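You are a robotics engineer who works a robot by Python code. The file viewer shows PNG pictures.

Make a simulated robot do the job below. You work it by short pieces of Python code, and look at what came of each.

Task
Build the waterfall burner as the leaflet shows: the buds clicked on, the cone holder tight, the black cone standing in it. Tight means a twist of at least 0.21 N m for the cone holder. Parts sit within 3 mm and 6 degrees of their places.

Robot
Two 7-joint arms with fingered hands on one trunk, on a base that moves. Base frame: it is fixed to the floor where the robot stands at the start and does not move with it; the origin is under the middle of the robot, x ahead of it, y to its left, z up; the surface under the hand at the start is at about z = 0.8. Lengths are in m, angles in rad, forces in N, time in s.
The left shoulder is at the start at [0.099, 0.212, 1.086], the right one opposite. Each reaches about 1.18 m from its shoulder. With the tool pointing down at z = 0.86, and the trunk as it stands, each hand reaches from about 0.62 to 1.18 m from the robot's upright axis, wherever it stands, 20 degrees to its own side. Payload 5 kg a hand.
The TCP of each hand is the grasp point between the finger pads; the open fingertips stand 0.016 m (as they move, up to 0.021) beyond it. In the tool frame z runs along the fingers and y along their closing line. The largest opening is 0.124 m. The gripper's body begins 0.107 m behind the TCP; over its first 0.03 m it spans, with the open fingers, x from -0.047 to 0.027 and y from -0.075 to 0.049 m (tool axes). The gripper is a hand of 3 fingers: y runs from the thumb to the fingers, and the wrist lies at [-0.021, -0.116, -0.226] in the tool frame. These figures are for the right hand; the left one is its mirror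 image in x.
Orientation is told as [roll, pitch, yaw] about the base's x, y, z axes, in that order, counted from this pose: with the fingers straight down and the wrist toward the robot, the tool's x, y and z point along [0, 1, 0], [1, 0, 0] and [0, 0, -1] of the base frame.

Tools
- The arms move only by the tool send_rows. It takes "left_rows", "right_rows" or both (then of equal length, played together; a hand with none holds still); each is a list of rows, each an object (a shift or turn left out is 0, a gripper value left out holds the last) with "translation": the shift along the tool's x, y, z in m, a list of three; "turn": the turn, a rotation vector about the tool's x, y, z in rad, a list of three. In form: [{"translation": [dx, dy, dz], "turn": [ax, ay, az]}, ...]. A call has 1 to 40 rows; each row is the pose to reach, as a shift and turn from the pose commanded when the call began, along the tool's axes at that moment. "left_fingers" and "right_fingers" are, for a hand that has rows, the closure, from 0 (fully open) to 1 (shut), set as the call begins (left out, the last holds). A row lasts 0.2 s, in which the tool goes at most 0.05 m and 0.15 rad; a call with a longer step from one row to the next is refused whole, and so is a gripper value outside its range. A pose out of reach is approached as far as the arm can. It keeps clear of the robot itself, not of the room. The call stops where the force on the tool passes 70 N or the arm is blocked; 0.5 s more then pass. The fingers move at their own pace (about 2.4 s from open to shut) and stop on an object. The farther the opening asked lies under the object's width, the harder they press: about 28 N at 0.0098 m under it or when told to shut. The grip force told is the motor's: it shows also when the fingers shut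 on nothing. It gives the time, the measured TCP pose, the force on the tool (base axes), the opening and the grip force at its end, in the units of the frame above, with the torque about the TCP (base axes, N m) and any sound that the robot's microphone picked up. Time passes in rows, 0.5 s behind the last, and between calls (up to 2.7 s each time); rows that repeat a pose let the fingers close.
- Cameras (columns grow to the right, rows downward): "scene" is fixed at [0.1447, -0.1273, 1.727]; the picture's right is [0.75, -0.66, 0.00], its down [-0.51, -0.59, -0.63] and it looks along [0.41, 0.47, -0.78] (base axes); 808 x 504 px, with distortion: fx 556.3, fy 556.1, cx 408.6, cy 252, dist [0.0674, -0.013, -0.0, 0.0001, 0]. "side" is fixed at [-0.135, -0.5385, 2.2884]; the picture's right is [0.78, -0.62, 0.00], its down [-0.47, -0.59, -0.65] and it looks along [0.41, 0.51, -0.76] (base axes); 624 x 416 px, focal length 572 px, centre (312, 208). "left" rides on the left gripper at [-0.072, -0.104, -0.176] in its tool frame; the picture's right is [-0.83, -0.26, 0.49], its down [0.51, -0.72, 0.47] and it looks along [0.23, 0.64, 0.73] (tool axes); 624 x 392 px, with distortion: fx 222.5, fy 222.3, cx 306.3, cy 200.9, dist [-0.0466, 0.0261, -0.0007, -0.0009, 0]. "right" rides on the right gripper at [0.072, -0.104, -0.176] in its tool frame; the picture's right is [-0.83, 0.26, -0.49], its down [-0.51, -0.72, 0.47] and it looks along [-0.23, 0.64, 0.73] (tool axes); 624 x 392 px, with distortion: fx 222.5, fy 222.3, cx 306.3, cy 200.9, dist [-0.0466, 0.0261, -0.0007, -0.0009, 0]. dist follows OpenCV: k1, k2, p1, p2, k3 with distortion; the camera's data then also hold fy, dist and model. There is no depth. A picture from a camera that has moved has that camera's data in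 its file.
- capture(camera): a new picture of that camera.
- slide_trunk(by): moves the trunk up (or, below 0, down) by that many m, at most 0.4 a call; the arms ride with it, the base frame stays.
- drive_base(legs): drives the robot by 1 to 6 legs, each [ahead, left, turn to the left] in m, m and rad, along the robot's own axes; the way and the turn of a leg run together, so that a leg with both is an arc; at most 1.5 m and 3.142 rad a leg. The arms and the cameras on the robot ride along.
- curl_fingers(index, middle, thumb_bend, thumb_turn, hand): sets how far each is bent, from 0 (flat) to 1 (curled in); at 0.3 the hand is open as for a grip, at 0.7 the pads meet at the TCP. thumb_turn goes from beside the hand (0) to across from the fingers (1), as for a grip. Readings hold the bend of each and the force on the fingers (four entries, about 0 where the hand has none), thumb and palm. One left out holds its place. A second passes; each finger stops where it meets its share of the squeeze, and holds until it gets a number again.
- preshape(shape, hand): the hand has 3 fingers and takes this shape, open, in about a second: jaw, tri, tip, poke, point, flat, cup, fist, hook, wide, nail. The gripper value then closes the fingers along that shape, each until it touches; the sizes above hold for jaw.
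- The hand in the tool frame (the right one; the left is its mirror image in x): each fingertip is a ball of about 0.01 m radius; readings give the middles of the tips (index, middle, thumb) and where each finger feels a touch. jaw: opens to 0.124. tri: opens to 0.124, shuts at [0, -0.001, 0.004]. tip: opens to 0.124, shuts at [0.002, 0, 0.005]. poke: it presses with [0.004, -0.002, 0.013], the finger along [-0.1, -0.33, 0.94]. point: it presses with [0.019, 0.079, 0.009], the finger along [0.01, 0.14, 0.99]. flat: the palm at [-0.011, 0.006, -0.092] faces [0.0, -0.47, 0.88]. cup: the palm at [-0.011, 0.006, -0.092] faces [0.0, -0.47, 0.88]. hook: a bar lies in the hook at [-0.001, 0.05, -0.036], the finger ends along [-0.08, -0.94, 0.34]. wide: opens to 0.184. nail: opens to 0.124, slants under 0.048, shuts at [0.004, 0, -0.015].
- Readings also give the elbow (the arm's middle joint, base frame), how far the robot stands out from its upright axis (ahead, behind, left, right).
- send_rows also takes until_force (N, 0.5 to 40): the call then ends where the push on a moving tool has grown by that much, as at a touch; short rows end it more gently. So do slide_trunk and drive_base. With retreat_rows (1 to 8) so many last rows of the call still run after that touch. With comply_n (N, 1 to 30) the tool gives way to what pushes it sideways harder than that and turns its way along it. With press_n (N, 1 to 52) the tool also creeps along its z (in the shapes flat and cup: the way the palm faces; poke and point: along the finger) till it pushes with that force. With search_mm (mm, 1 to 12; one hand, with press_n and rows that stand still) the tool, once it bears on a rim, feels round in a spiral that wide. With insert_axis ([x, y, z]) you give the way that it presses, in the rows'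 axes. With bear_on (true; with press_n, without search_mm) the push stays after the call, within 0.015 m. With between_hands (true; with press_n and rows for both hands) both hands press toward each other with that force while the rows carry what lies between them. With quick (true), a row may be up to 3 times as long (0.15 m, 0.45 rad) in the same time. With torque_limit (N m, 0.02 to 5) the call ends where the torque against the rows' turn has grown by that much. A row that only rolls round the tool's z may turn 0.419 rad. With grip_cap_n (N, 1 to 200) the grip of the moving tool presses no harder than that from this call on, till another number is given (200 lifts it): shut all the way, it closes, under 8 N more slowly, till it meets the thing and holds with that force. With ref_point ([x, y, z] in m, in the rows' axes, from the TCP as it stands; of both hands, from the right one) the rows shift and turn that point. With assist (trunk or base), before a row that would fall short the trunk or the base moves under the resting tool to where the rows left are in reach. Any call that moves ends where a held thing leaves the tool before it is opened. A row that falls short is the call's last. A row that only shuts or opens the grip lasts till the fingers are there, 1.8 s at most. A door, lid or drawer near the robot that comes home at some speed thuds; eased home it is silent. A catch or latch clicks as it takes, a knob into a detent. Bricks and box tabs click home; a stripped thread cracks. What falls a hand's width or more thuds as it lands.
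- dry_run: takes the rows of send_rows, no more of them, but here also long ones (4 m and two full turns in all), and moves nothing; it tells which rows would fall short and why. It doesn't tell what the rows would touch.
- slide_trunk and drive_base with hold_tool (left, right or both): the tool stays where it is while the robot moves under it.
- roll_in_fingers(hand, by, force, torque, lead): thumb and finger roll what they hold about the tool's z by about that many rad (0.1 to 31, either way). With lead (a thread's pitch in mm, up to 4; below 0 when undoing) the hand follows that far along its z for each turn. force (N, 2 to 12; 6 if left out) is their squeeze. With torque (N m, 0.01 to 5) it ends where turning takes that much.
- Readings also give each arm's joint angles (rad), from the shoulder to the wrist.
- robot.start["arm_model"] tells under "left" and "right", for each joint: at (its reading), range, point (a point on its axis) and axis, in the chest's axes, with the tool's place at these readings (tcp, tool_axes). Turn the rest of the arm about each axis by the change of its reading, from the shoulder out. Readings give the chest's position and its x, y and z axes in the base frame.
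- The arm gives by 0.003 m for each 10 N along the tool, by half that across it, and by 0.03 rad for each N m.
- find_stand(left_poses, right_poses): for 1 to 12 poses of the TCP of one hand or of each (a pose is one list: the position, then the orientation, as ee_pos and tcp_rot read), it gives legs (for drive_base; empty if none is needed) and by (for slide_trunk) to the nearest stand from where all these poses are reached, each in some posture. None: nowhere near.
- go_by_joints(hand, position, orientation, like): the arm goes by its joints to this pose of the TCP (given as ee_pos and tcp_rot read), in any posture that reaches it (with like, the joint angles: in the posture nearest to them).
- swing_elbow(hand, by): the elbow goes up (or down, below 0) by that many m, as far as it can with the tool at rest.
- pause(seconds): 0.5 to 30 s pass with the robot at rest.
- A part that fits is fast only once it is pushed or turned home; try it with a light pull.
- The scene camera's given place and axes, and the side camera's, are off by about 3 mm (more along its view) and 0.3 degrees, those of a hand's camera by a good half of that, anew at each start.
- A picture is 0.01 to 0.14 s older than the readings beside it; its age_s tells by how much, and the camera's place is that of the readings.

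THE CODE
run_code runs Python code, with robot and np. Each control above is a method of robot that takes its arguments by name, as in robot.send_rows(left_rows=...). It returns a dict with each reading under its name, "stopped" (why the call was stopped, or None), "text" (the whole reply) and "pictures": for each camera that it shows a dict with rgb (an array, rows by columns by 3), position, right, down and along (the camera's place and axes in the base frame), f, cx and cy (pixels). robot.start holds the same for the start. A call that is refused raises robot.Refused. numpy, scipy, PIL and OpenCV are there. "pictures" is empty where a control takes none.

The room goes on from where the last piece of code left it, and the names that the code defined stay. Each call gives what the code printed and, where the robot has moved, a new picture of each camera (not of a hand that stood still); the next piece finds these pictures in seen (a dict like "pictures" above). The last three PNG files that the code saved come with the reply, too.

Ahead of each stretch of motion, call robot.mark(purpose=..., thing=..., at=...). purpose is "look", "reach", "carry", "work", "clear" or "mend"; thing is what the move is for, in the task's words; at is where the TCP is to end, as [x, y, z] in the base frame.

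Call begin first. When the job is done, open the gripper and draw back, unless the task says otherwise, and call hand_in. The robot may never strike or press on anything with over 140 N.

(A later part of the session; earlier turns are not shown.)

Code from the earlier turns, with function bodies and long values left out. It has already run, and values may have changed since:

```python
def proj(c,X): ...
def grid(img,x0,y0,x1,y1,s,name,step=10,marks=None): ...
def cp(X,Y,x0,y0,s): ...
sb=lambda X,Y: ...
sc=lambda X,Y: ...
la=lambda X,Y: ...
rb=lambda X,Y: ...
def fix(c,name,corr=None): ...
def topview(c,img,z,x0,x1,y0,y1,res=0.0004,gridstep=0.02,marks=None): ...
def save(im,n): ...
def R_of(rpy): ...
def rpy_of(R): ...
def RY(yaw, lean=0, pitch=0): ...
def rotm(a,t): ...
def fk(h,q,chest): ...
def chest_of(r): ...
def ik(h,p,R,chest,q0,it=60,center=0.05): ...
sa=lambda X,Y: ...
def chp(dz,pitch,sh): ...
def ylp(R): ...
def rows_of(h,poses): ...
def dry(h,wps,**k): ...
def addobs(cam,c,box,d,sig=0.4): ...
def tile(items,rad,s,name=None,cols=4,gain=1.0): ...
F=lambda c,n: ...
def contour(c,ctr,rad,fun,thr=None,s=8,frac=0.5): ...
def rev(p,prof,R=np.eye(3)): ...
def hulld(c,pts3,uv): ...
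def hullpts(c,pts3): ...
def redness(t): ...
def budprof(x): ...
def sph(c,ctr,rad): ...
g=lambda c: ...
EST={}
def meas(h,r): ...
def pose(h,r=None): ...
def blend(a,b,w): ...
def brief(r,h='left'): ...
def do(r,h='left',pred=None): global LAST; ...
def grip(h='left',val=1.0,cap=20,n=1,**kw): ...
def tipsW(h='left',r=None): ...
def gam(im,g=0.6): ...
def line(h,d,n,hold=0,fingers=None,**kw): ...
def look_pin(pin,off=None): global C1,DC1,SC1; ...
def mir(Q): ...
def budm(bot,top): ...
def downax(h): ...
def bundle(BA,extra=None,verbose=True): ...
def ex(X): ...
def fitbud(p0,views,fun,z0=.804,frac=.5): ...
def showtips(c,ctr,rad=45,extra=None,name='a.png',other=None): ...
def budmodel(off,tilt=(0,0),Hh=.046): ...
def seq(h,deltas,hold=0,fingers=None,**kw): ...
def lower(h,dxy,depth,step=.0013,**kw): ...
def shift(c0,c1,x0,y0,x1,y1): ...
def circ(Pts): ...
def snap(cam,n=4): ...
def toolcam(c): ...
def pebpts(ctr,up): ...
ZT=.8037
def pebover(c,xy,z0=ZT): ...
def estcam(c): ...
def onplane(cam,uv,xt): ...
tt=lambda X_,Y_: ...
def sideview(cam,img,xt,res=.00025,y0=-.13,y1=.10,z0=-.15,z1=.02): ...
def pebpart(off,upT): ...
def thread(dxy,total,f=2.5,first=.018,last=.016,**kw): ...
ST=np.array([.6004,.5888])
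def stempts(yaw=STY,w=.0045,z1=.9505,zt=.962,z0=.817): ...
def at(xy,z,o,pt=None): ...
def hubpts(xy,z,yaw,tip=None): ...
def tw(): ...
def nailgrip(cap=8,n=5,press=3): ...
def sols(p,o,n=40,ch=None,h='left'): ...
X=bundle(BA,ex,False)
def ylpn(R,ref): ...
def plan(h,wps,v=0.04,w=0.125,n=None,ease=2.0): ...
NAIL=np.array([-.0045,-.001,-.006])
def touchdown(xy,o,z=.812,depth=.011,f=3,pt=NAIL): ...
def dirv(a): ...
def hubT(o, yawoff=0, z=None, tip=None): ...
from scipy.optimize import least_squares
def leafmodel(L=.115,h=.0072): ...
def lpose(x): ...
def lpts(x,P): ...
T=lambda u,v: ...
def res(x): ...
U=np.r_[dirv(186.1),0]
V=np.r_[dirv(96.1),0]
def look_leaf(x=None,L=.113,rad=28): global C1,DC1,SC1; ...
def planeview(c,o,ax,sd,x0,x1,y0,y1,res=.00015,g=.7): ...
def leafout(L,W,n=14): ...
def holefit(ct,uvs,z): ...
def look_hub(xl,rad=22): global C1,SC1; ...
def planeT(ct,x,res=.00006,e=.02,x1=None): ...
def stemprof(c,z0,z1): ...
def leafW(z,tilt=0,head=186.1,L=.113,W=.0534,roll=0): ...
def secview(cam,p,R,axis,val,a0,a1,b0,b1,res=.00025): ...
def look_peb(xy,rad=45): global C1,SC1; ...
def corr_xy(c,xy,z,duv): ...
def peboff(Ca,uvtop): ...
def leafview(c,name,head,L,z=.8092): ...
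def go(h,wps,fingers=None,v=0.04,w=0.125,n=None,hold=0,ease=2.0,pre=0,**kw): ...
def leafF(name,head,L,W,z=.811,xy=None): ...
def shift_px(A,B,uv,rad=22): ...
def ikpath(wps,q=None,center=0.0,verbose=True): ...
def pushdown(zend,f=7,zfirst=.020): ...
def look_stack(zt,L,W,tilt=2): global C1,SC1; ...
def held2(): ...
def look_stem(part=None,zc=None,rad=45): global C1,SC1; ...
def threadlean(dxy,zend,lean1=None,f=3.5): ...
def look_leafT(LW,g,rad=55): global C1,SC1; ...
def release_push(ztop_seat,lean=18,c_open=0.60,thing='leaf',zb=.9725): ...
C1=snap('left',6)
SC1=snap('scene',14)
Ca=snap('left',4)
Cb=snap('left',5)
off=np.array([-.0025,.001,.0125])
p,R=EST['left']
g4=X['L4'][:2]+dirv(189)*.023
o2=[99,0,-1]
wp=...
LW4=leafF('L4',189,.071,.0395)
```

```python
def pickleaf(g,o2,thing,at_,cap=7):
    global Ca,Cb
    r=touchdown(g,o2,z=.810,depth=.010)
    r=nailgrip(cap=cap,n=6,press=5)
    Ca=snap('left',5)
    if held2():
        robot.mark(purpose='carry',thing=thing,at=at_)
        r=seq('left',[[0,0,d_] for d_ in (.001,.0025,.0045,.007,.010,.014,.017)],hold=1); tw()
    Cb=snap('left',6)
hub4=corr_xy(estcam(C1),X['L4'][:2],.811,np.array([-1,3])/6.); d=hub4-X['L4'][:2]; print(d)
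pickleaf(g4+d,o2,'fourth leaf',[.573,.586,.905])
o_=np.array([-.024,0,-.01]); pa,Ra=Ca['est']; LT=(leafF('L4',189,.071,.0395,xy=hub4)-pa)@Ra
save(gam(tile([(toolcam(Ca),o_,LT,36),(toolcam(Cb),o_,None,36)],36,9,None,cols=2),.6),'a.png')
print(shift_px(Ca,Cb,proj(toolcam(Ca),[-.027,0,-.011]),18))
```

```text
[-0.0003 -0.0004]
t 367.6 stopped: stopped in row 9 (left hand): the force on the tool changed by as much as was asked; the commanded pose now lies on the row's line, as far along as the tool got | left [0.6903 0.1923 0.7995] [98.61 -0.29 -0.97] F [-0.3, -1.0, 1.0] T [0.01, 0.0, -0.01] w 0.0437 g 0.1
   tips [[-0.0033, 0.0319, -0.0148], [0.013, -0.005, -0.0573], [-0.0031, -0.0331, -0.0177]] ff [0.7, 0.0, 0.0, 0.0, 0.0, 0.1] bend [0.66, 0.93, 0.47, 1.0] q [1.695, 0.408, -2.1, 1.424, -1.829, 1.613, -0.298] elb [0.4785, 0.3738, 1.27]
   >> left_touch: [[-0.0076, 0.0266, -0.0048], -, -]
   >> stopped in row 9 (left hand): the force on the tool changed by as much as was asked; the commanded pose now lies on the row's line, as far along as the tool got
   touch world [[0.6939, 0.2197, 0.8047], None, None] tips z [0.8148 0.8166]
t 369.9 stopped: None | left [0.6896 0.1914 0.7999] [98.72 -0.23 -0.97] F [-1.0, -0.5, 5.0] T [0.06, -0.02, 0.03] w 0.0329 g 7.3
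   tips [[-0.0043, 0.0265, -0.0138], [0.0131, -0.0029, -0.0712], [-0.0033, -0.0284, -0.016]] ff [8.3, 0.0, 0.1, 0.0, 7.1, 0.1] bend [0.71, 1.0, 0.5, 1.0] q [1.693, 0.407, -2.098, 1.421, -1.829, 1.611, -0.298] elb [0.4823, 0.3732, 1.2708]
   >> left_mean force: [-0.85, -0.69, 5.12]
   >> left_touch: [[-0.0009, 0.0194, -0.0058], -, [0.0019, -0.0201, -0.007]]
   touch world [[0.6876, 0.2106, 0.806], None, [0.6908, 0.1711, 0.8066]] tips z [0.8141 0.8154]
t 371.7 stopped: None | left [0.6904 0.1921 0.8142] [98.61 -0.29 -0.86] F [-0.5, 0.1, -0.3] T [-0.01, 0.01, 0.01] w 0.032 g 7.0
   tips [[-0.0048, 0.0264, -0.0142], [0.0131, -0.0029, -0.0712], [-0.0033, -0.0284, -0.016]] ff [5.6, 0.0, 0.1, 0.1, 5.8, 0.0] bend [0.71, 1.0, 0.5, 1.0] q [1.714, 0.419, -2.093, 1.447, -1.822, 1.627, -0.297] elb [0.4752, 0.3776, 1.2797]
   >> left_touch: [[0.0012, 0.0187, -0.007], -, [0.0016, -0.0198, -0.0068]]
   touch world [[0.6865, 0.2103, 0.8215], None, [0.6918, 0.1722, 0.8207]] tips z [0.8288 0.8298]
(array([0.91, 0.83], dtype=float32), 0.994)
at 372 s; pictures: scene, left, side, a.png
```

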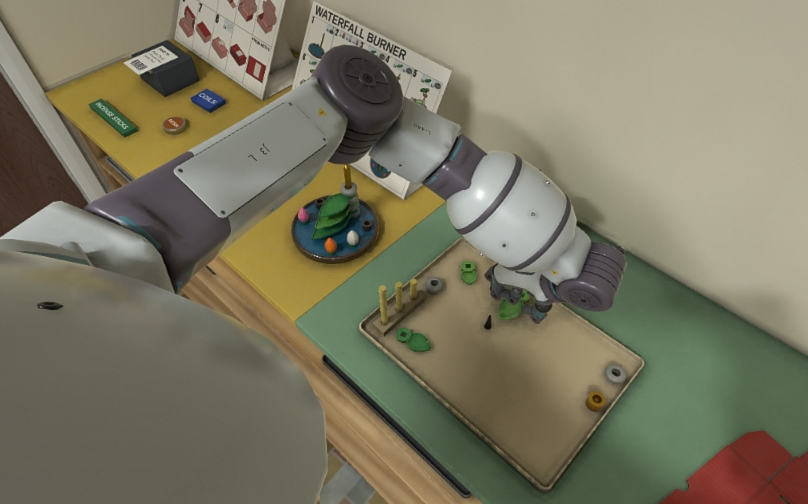

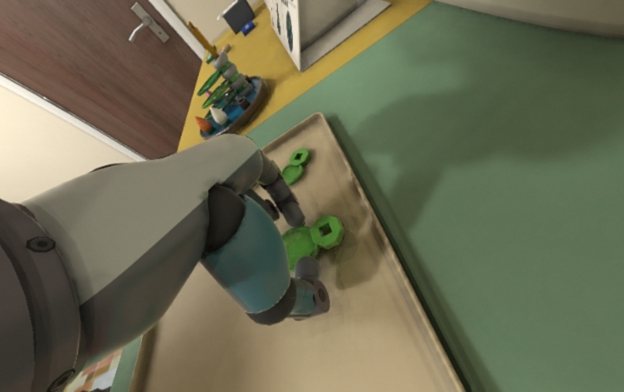

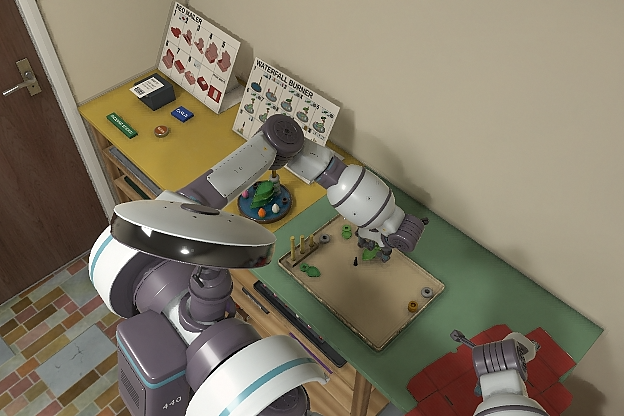

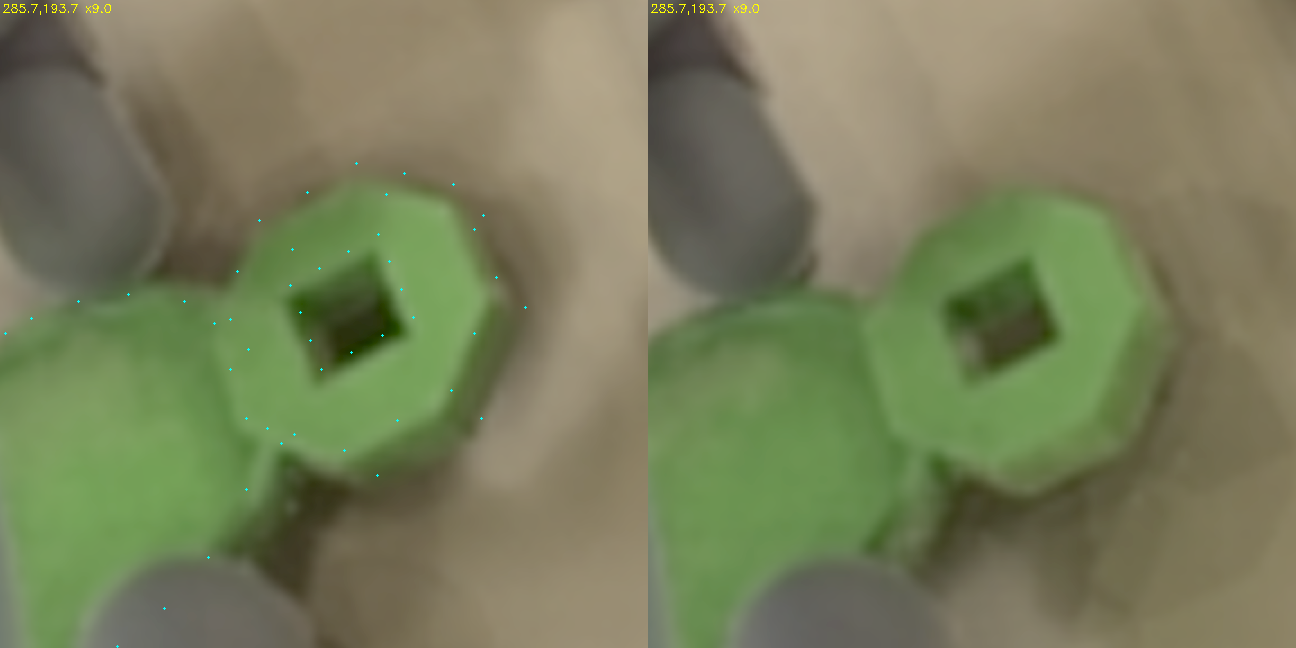

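```python
uv=(np.array([(938,303),(1030,255),(1062,337),(970,390)])-[648,0])/9+[285.7,193.7]
hc,ha=holefit(toolcam(Cb),uv,-.009)
ya=0.5
xl=[hc[0],hc[1],hc[2],0,0,ya]; off=hc+[0,0,.0073]
o1=[96.1+ya,0,-1.0]; p,R=EST['left']
tgt=at(ST+V[:2]*.0005,.9665,o1,off); print(tgt)
wp=[(p+[0,0,.06],[98.7,0,-1]),(np.array([.66,.33,.965]),[98,0,-1]),(np.array([.59,.52,.985]),[97,0,-1]),(tgt+[0,-.004,.008],o1),(tgt,o1)]
r=go('left',wp,v=.03,w=.105,ease=3,hold=1); tw()
look_hub(xl)
```

```text
hole [-0.0265 -0.0006 -0.009 ] yaw 0.6 side [0.0106 0.0102 0.0102 0.0105]
[0.574  0.5869 0.9648]
t 376.3 stopped: None | left [0.5724 0.5852 0.9647] [97.28  0.4  -1.26] F [0.8, 0.6, 0.0] T [-0.01, 0.01, 0.03] w 0.032 g 6.7
   tips [[-0.0048, 0.0264, -0.0142], [0.0131, -0.0029, -0.0712], [-0.0033, -0.0284, -0.016]] ff [5.5, 0.0, 0.0, 0.0, 5.5, 0.0] bend [0.71, 1.0, 0.5, 1.0] q [2.021, 1.258, -2.168, 1.854, -2.115, 1.63, -0.768] elb [0.2061, 0.658, 1.3644]
   >> left_touch: [[0.0016, 0.019, -0.0068], -, [0.002, -0.0196, -0.007]]
   touch world [[0.5693, 0.6046, 0.9719], None, [0.5736, 0.5662, 0.9714]] tips z [0.9795 0.9802]
hole bottom u,v,z 0.0009 -0.0001 0.9665
at 376 s; pictures: scene, left, side, a.png
```

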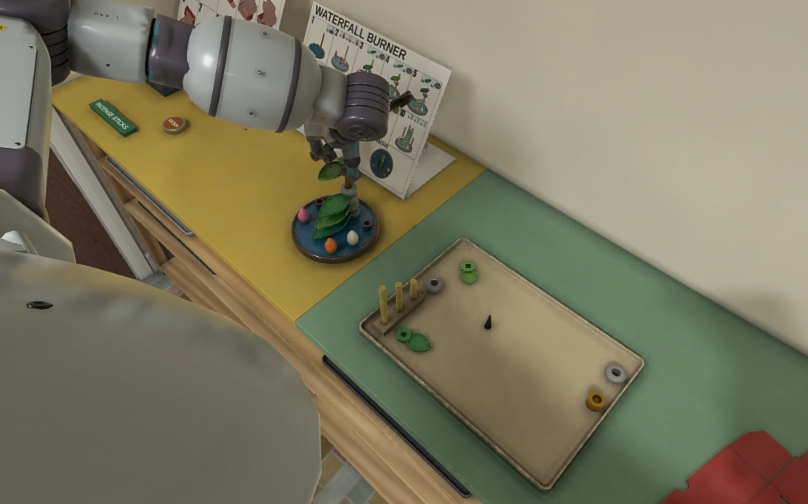

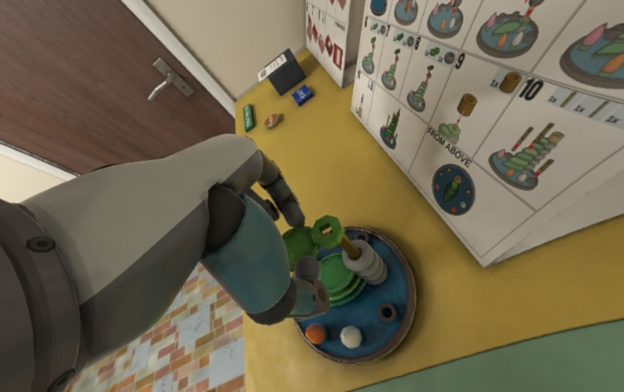

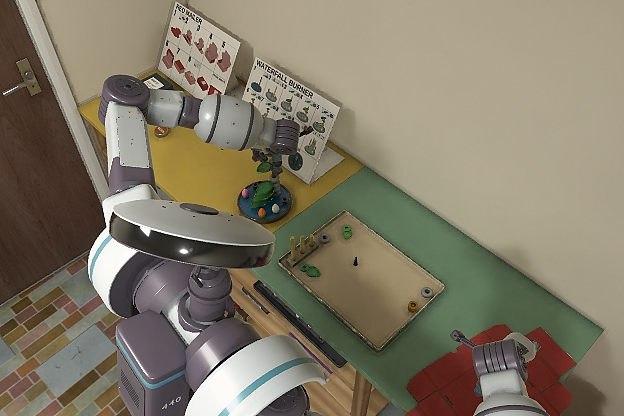

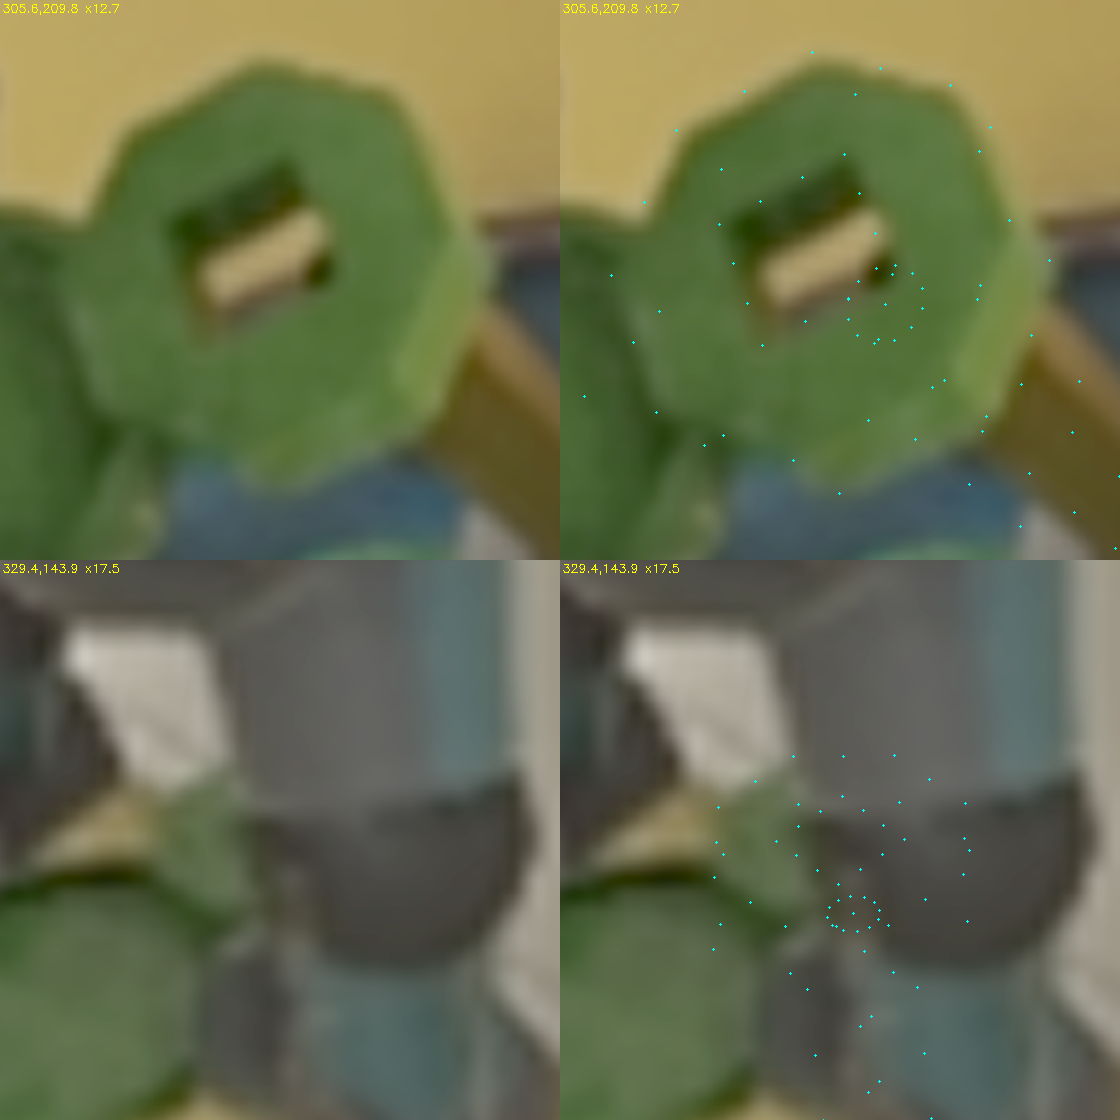

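```python
d=V*.0013-U*.0014
r=seq('left',[d-[0,0,z] for z in (.0005,.0025,.0045,.0065,.0085,.010,.0112)],until_force=3)
look_hub(xl,rad=18)
```

```text
t 378.0 stopped: None | left [0.5721 0.5877 0.9538] [96.71  0.4  -1.2 ] F [-0.9, -0.5, 0.9] T [-0.02, 0.01, -0.02] w 0.0317 g 7.0
   tips [[-0.0048, 0.0264, -0.0142], [0.0131, -0.0029, -0.0712], [-0.0033, -0.0284, -0.016]] ff [5.4, 0.0, 0.0, 0.1, 5.4, 0.0] bend [0.71, 1.0, 0.5, 1.0] q [2.002, 1.253, -2.169, 1.843, -2.128, 1.607, -0.766] elb [0.2089, 0.657, 1.3627]
   >> left_touch: [[0.0014, 0.019, -0.007], -, [0.0021, -0.0201, -0.0059]]
hole bottom u,v,z 0.0006 0.0014 0.9555
at 378 s; pictures: scene, left, side, a.png
```

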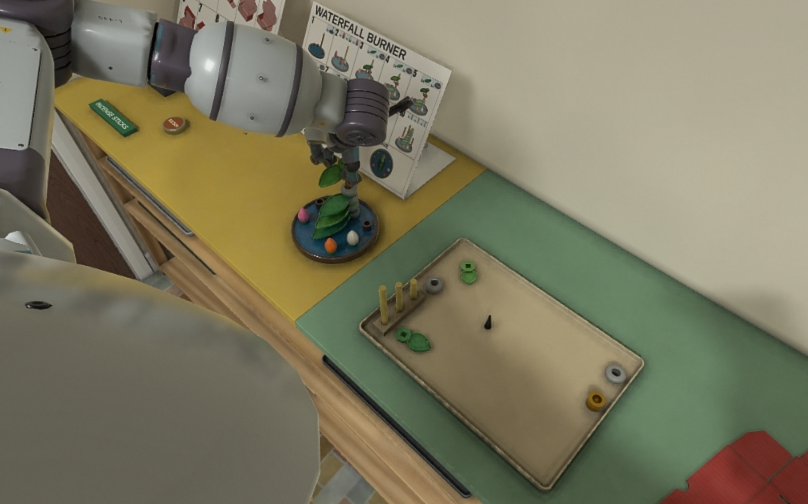

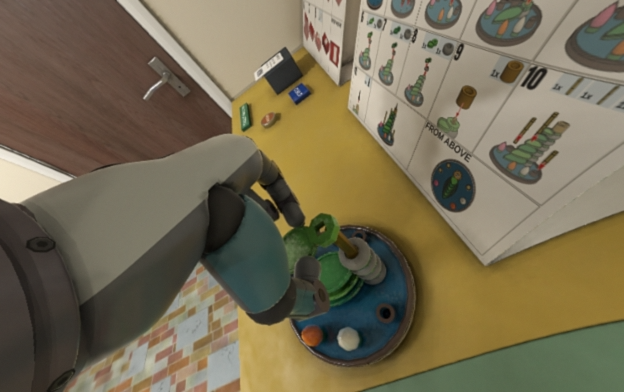

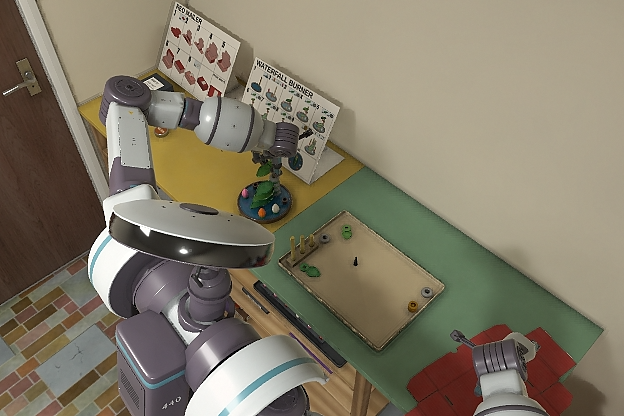

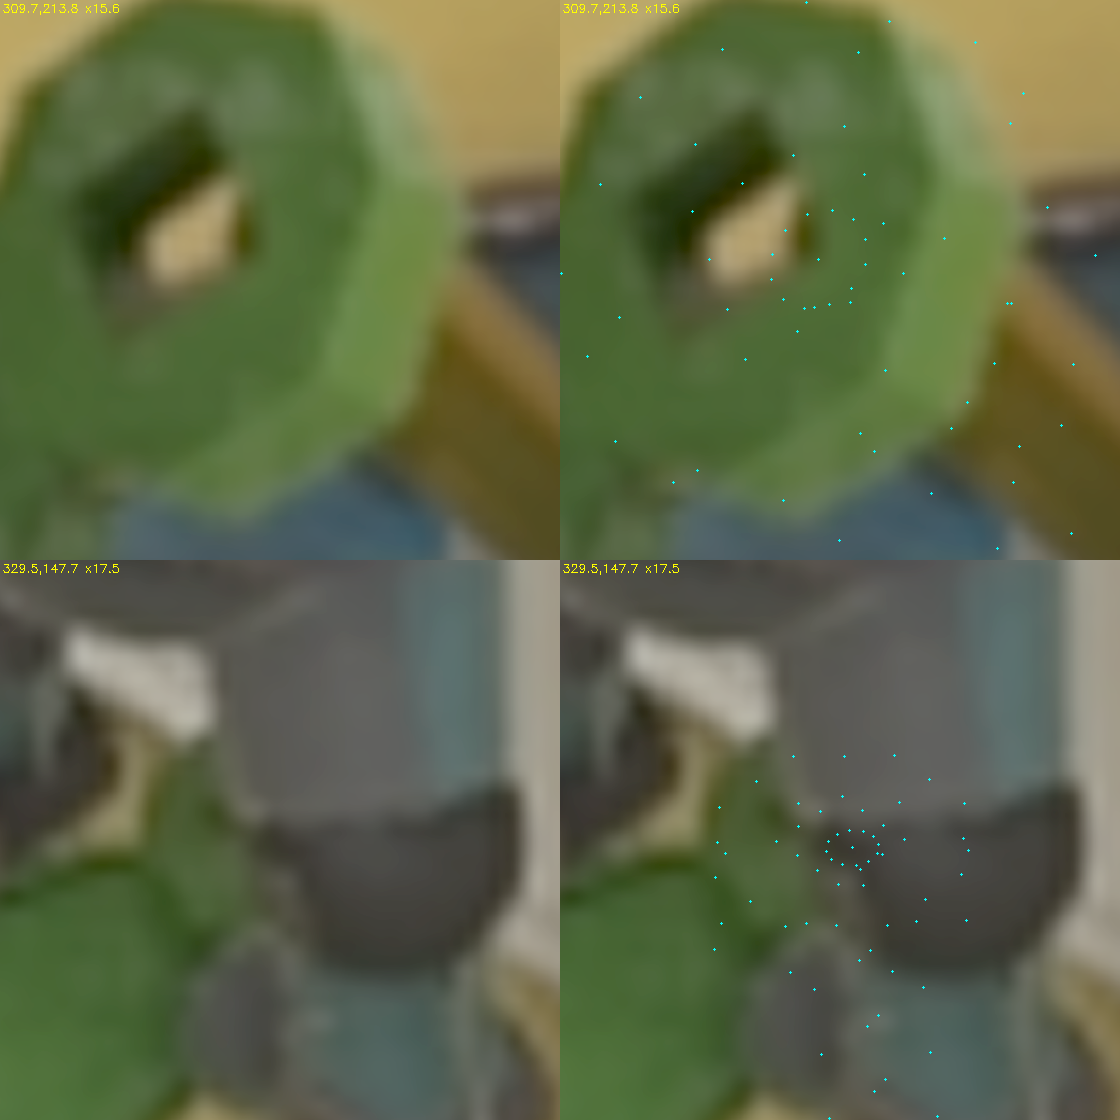

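```python
C2=snap('left',10); S2=snap('scene',12); ct=toolcam(C2); p,R=EST['left']; cs=F(S2,'scene')
T=lambda u,v:np.array([309.7+u/15.556,213.8+v/15.556])
a=.005;b=.0057;e=.0138;h=.0073
obs=[([-a,a,0],T(200,105)),([a,a,0],T(68,200)),([a,-a,0],T(115,342)),([-a,-a,0],T(255,250)),([-e,b,0],T(315,10)),([-e,-b,0],T(378,175)),([-b,-e,0],T(322,380)),([-e,-b,h],T(465,200)),([-b,-e,h],T(410,410)),([b,-e,h],T(232,522)),([b,e,0],T(22,92))]
# the pinch line stays put: the rim point that was gripped
piv=np.array([.0016,-.0005,-.0066]); pl=piv-np.array(xl[:3])
def res(x):
    o=[(proj(ct,lpts(x,P))-uv) for P,uv in obs]
    return np.r_[np.concatenate(o),(lpts(x,pl)-piv)*1000*[.7,1.5,1.5],x[4]*.3]
s=least_squares(res,[-.025,-.001,-.015,15,0,0],x_scale=[.001]*3+[1]*3); xl2=list(s.x); print(s.x.round(4),s.fun.round(1))
M=lpts(xl2,np.vstack([leafmodel(.071),leafout(.071,.0395)])); st=np.vstack([rev(np.r_[ST,.962],[(.003,0)])[::4]])
save(gam(tile([(ct,xl2[:3],np.vstack([M,(st-p)@R]),30),(cs,p+R@piv,M@R.T+p,26)],30,10,None,cols=2),.65),'a.png')
hb=lpts(xl2,[0,0,.0073])@R.T+p; d=hb-np.r_[ST,0]; print(d@U,d@V,d[2])
```

```text
[-0.0245 -0.0011 -0.0151 12.6627 -0.1037  0.8055] [ 0.  -0.1  0.2  0.   0.4  0.3  0.  -0.  -0.  -0.4  0.4 -0.2 -0.3  0.  -0.2  0.5 -0.8  0.1  0.6 -0.2 -0.1 -0.4  0.5 -0.2  0.  -0. ]
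0.0009810803281836067 0.0007402241806586527 0.9617316161975419
at 378 s; pictures: a.png
```

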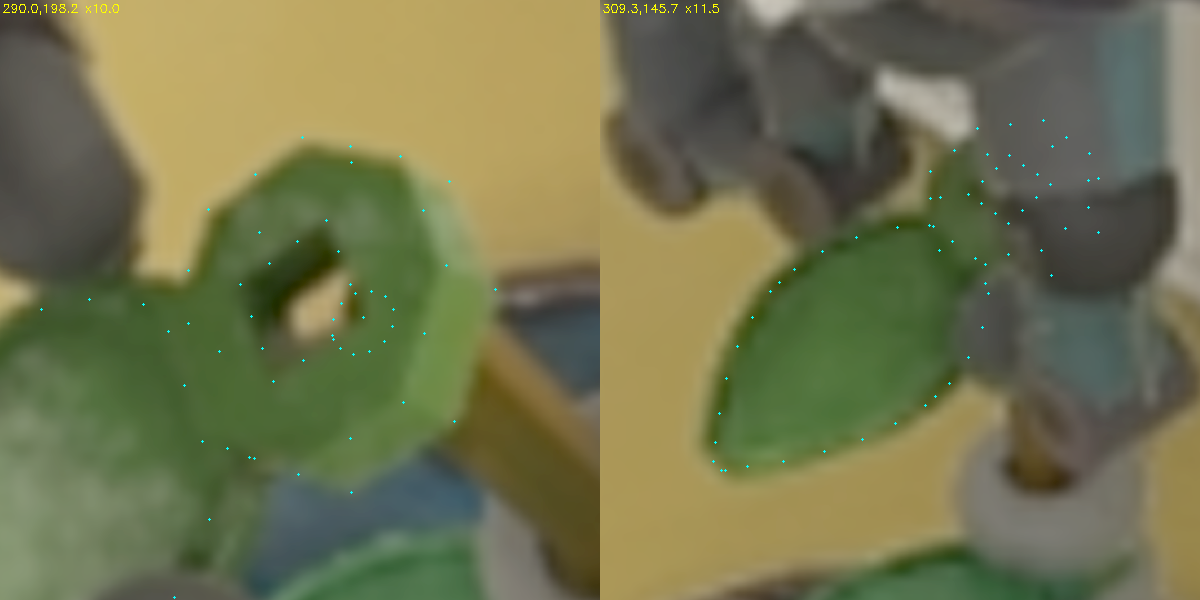

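```python
xl=xl2; off=lpts(xl,[0,0,.0073]); hb=p+R@off
robot.mark(purpose='mend',thing='fourth leaf',at=(p+[0,0,.008]).round(4).tolist())
def rot_about(o1,d,n=5,extra=()):
    p,R=EST['left']; o0=ylpn(R,o1[0]); c0=p+R@off; ps=[]
    for k in (1-np.cos(np.pi*np.arange(1,n+1)/n))/2:
        oo=o0+(np.array(o1)-o0)*k; dd=np.array(d)*[k,k,min(1,2*k)]; ps.append((c0+dd-RY(*oo)@off,RY(*oo)))
    ps+=[(ps[-1][0]+e_,ps[-1][1]) for e_ in extra]
    return ps
ps=rot_about([96.8,-12.2,-1.1],-U*.002-V*.0002+[0,0,.0022],6); ps+=[ps[-1]]
r=do(robot.send_rows(left_rows=rows_of('left',ps)),'left',ps[-1])
look_hub(xl,rad=20)
```

```text
t 379.7 stopped: None | left [0.5731 0.5875 0.9614] [ 96.77 -12.14  -1.05] F [-0.5, 0.6, -0.8] T [-0.01, -0.03, 0.01] w 0.0316 g 7.2
   tips [[-0.0039, 0.0247, -0.0135], [0.0131, -0.0029, -0.0712], [-0.0033, -0.0284, -0.016]] ff [6.0, 0.0, 0.0, 0.1, 6.1, 0.1] bend [0.71, 1.0, 0.5, 1.0] q [1.997, 1.168, -2.157, 1.71, -1.969, 1.709, -0.944] elb [0.2439, 0.6387, 1.3662]
   >> left_touch: [[0.0007, 0.0185, -0.0054], -, [0.0027, -0.0196, -0.0059]]
hole bottom u,v,z -0.0005 0.0006 0.9638
at 380 s; pictures: scene, left, side, a.png
```

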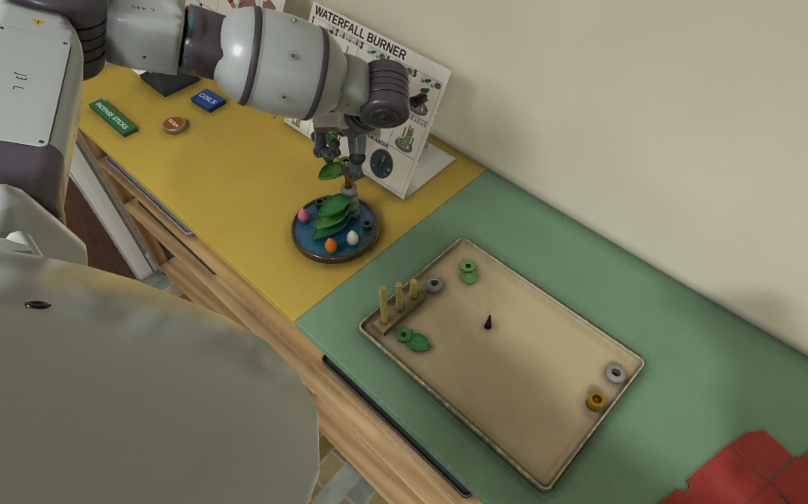

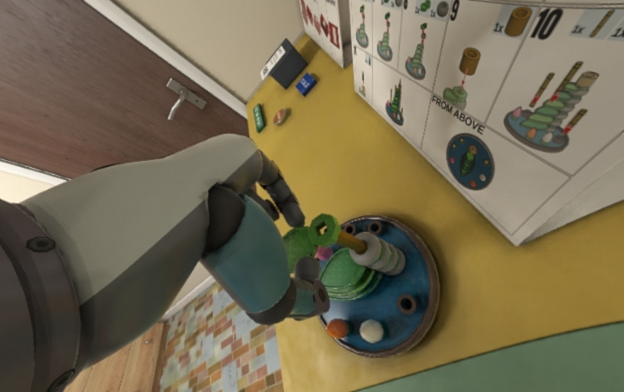

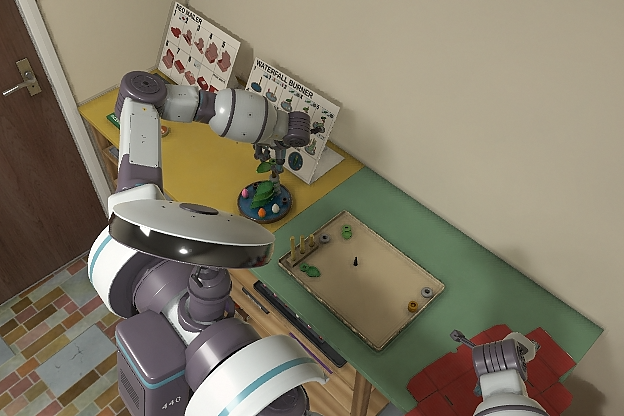

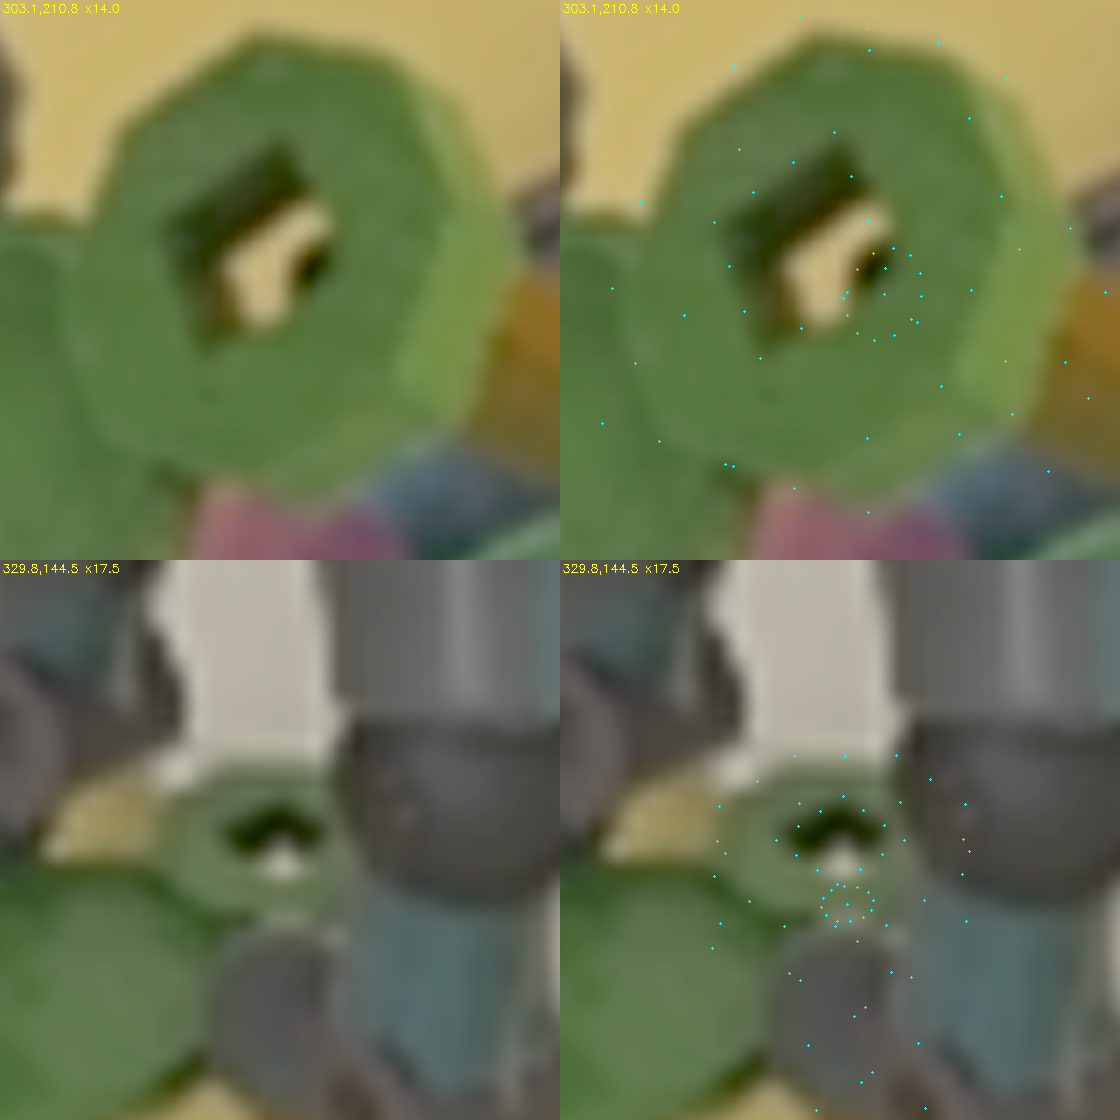

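```python
xl=[-.0249,-.0011,-.0139,10,0,.8]; off=lpts(xl,[0,0,.0073])
robot.mark(purpose='carry',thing='fourth leaf',at=[.574,.587,.905])
r=seq('left',[V*.0003-[0,0,z] for z in (.0006,.0013,.002,.003,.004,.0052,.0064,.0076)],until_force=3)
look_hub(xl,rad=20)
```

```text
t 381.7 stopped: None | left [0.5725 0.5875 0.9537] [ 96.76 -12.09  -1.05] F [0.1, -0.9, -0.9] T [0.0, -0.05, -0.02] w 0.0312 g 6.9
   tips [[-0.0039, 0.0247, -0.0135], [0.0131, -0.0029, -0.0712], [-0.0033, -0.0284, -0.016]] ff [6.3, 0.1, 0.1, 0.0, 6.4, 0.1] bend [0.71, 1.0, 0.5, 1.0] q [1.983, 1.164, -2.157, 1.707, -1.972, 1.696, -0.937] elb [0.2449, 0.6392, 1.3613]
   >> left_touch: [[0.0023, 0.0191, -0.0056], -, [0.0029, -0.0203, -0.007]]
hole bottom u,v,z 0.0003 0.0008 0.9549
at 382 s; pictures: scene, left, side, a.png
```

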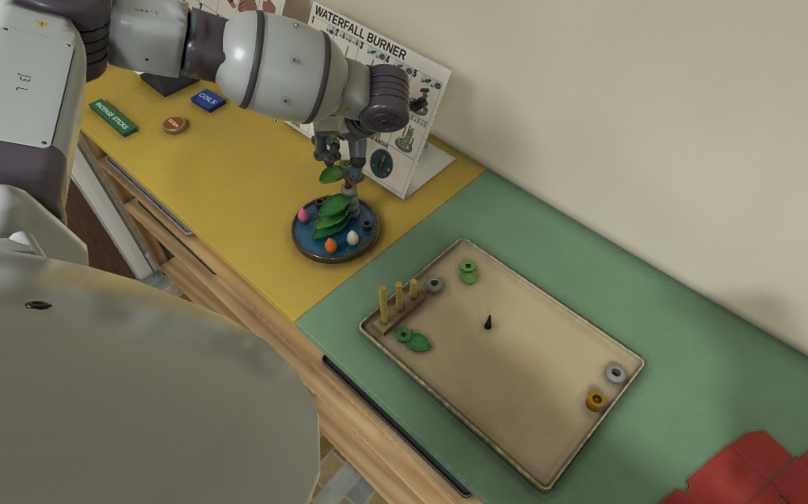

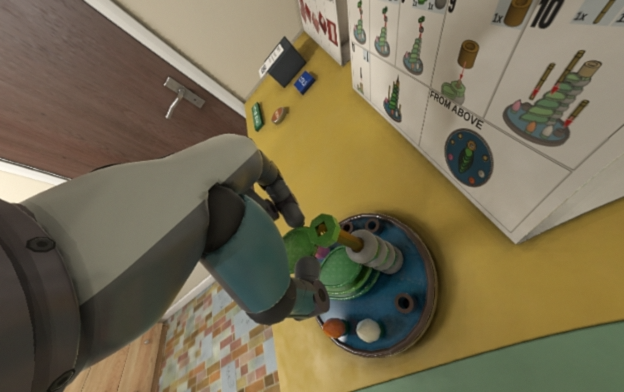

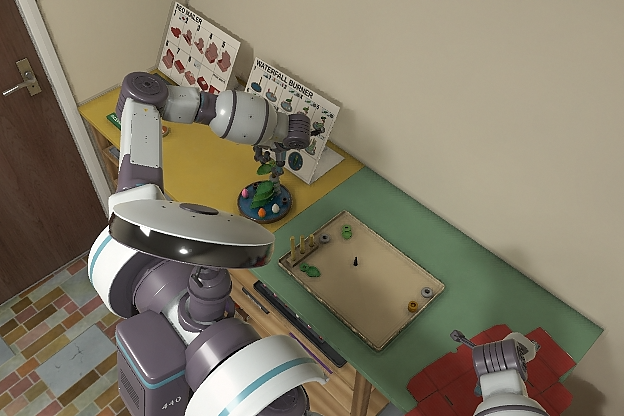

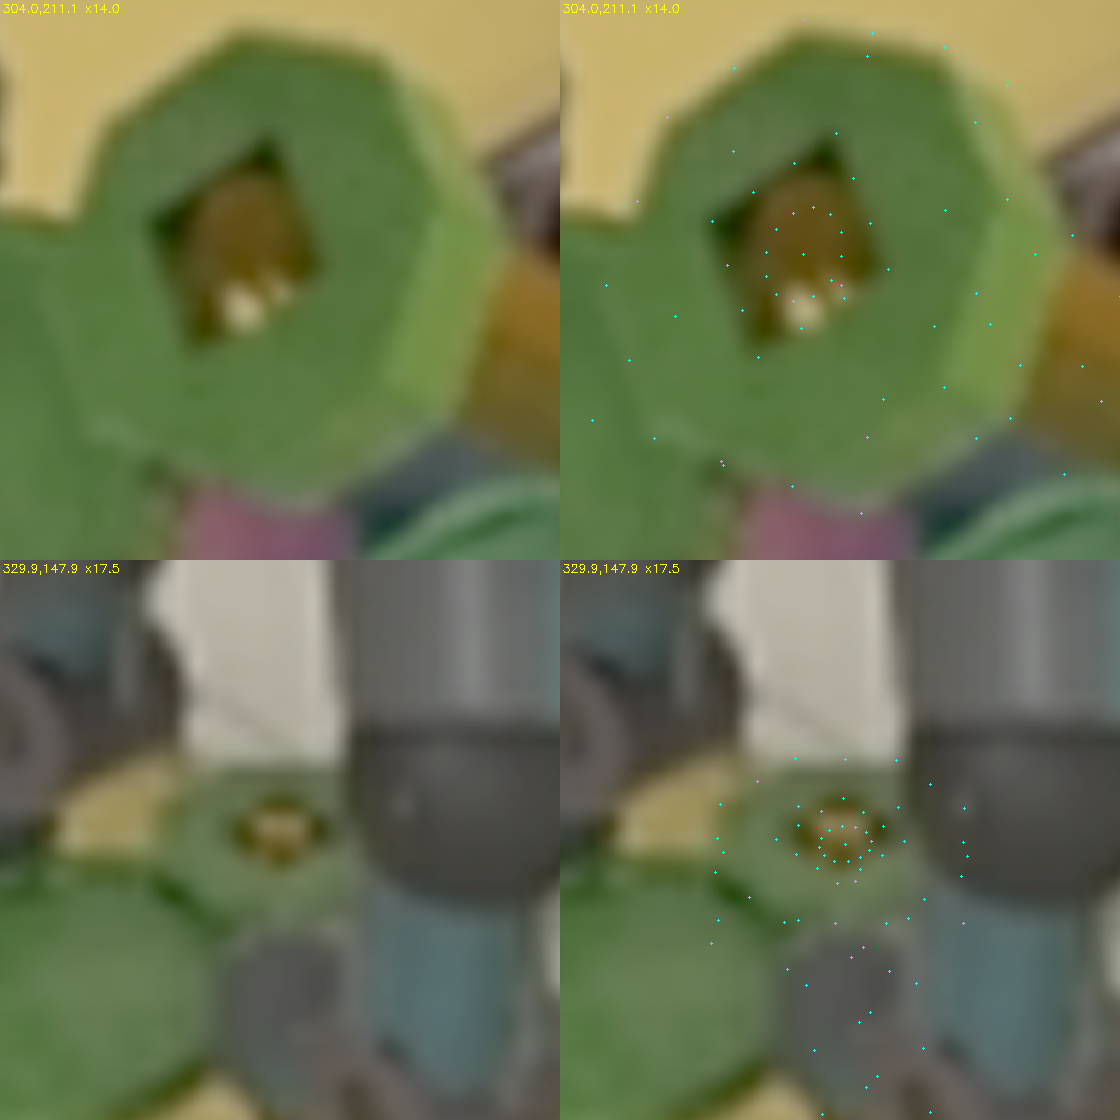

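```python
d=V*.0009-U*.0006
zs=[.0014+z for z in np.arange(1,10)*.00086]; z=zs[-1]
while z<.047: z+=min(.003,.0012+(z-.009)*.25); zs.append(z)
while z<.058: z+=.002; zs.append(z)
r=seq('left',[d*.7-[0,0,.0003],d-[0,0,.0008],d-[0,0,.0014]]+[d-[0,0,z] for z in zs],until_force=2.5); tw()
look_hub(xl,rad=30)
```

```text
t 387.3 stopped: stopped in row 25 (left hand): the force on the tool changed by as much as was asked; the commanded pose now lies on the row's line, as far along as the tool got | left [0.5737 0.5892 0.9156] [ 96.76 -12.09  -1.05] F [1.4, 0.2, -0.2] T [0.0, 0.01, 0.01] w 0.0321 g 6.8
   tips [[-0.0039, 0.0243, -0.0146], [0.0131, -0.0029, -0.0712], [-0.0018, -0.0277, -0.0163]] ff [8.4, 0.0, 0.1, 0.0, 8.7, 0.1] bend [0.71, 1.0, 0.5, 1.0] q [1.951, 1.134, -2.194, 1.672, -1.976, 1.63, -0.911] elb [0.2615, 0.6326, 1.3533]
   >> left_touch: [[0.0012, 0.0185, -0.0068], -, [0.0033, -0.02, -0.0057]]
   >> stopped in row 25 (left hand): the force on the tool changed by as much as was asked; the commanded pose now lies on the row's line, as far along as the tool got
   touch world [[0.5719, 0.6075, 0.9228], None, [0.574, 0.569, 0.9215]] tips z [0.9295 0.9307]
hole bottom u,v,z -0.0005 0.0023 0.9167
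at 387 s; pictures: scene, left, side, a.png
```

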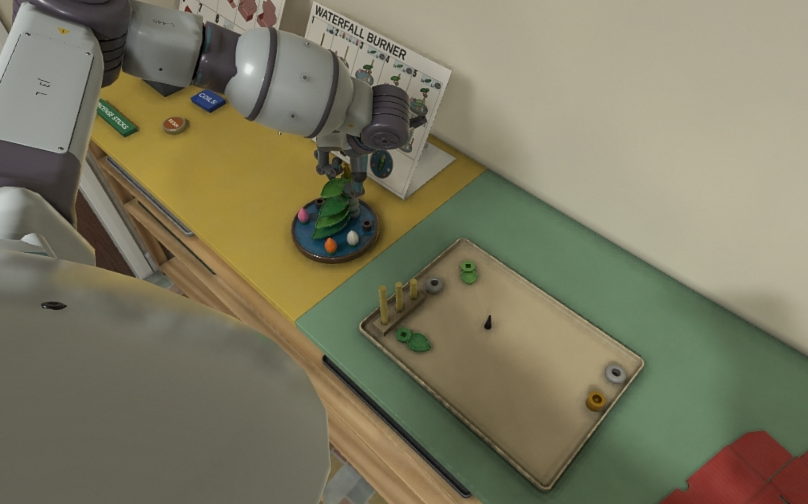

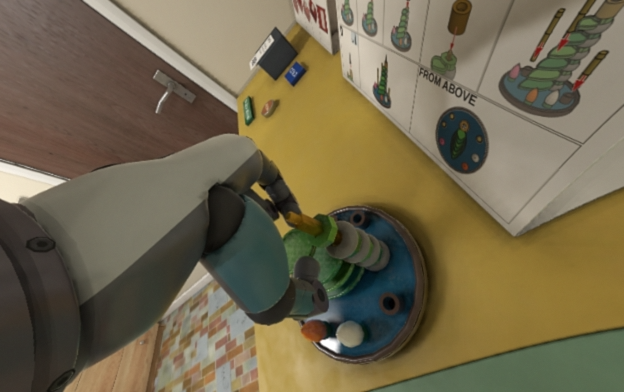

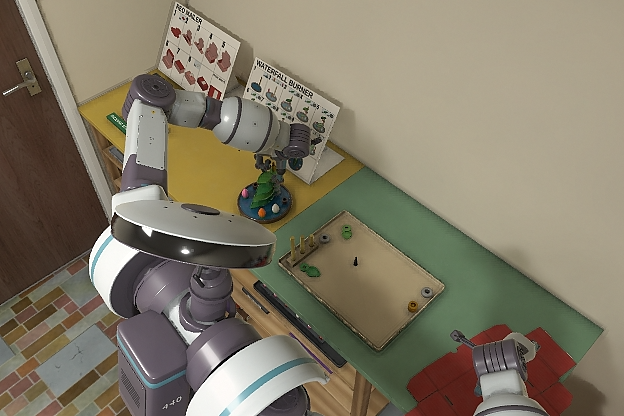

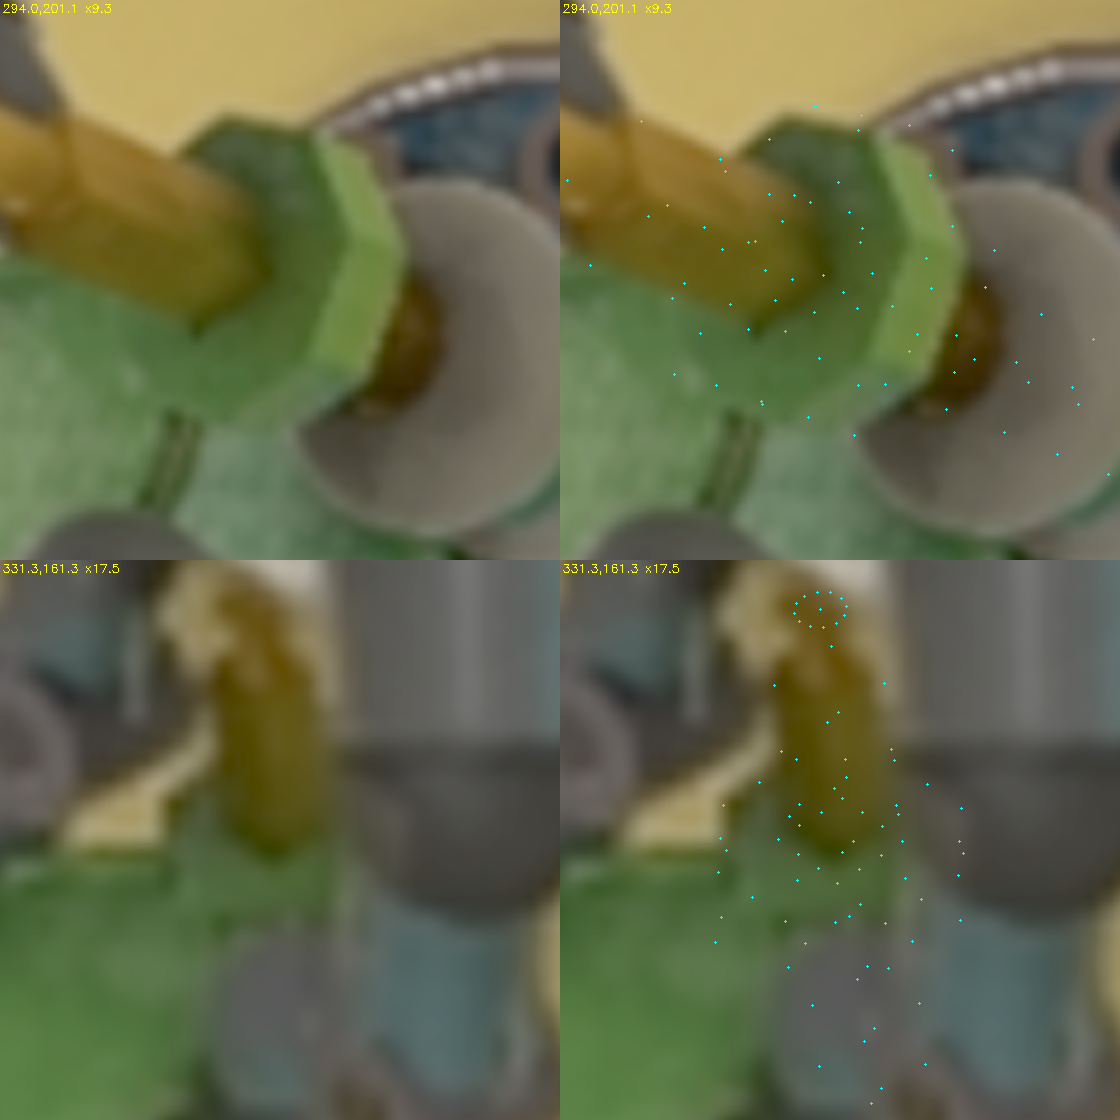

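```python
p,R=EST['left']
robot.mark(purpose='clear',thing='fourth leaf',at=(p+[0,0,.016]).round(4).tolist())
r=go('left',[(p+[0,0,.016],[96.8,-6,-1])],fingers=0.62,v=.007,pre=2,ease=1)
def look_stack2(zt,L,W,tilt=3):
    global C1,SC1
    C1=snap('left',5); SC1=snap('scene',12); cl=estcam(C1); cs=F(SC1,'scene')
    LW=leafW(zt,tilt,L=L,W=W); ctr=np.r_[ST,zt]+U*.015
    save(gam(tile([(cl,ctr,LW,50),(cs,ctr,LW,30),(cs,ctr,None,30)],50,5.2,None,cols=3),.7),'a.png')
look_stack2(.907,.071,.0395)
```

```text
t 389.9 stopped: None | left [0.5735 0.5891 0.9309] [96.69 -6.24 -0.81] F [0.5, -0.1, -0.2] T [-0.01, 0.0, 0.02] w 0.0475 g 0.1
   tips [[-0.0035, 0.0332, -0.0144], [0.0135, -0.0039, -0.0571], [-0.0029, -0.0345, -0.0165]] ff [0.0, 0.1, 0.0, 0.0, 0.0, 0.0] bend [0.64, 0.93, 0.45, 1.0] q [1.979, 1.196, -2.18, 1.756, -2.046, 1.614, -0.841] elb [0.2356, 0.6438, 1.3566]
at 390 s; pictures: scene, left, side, a.png
```

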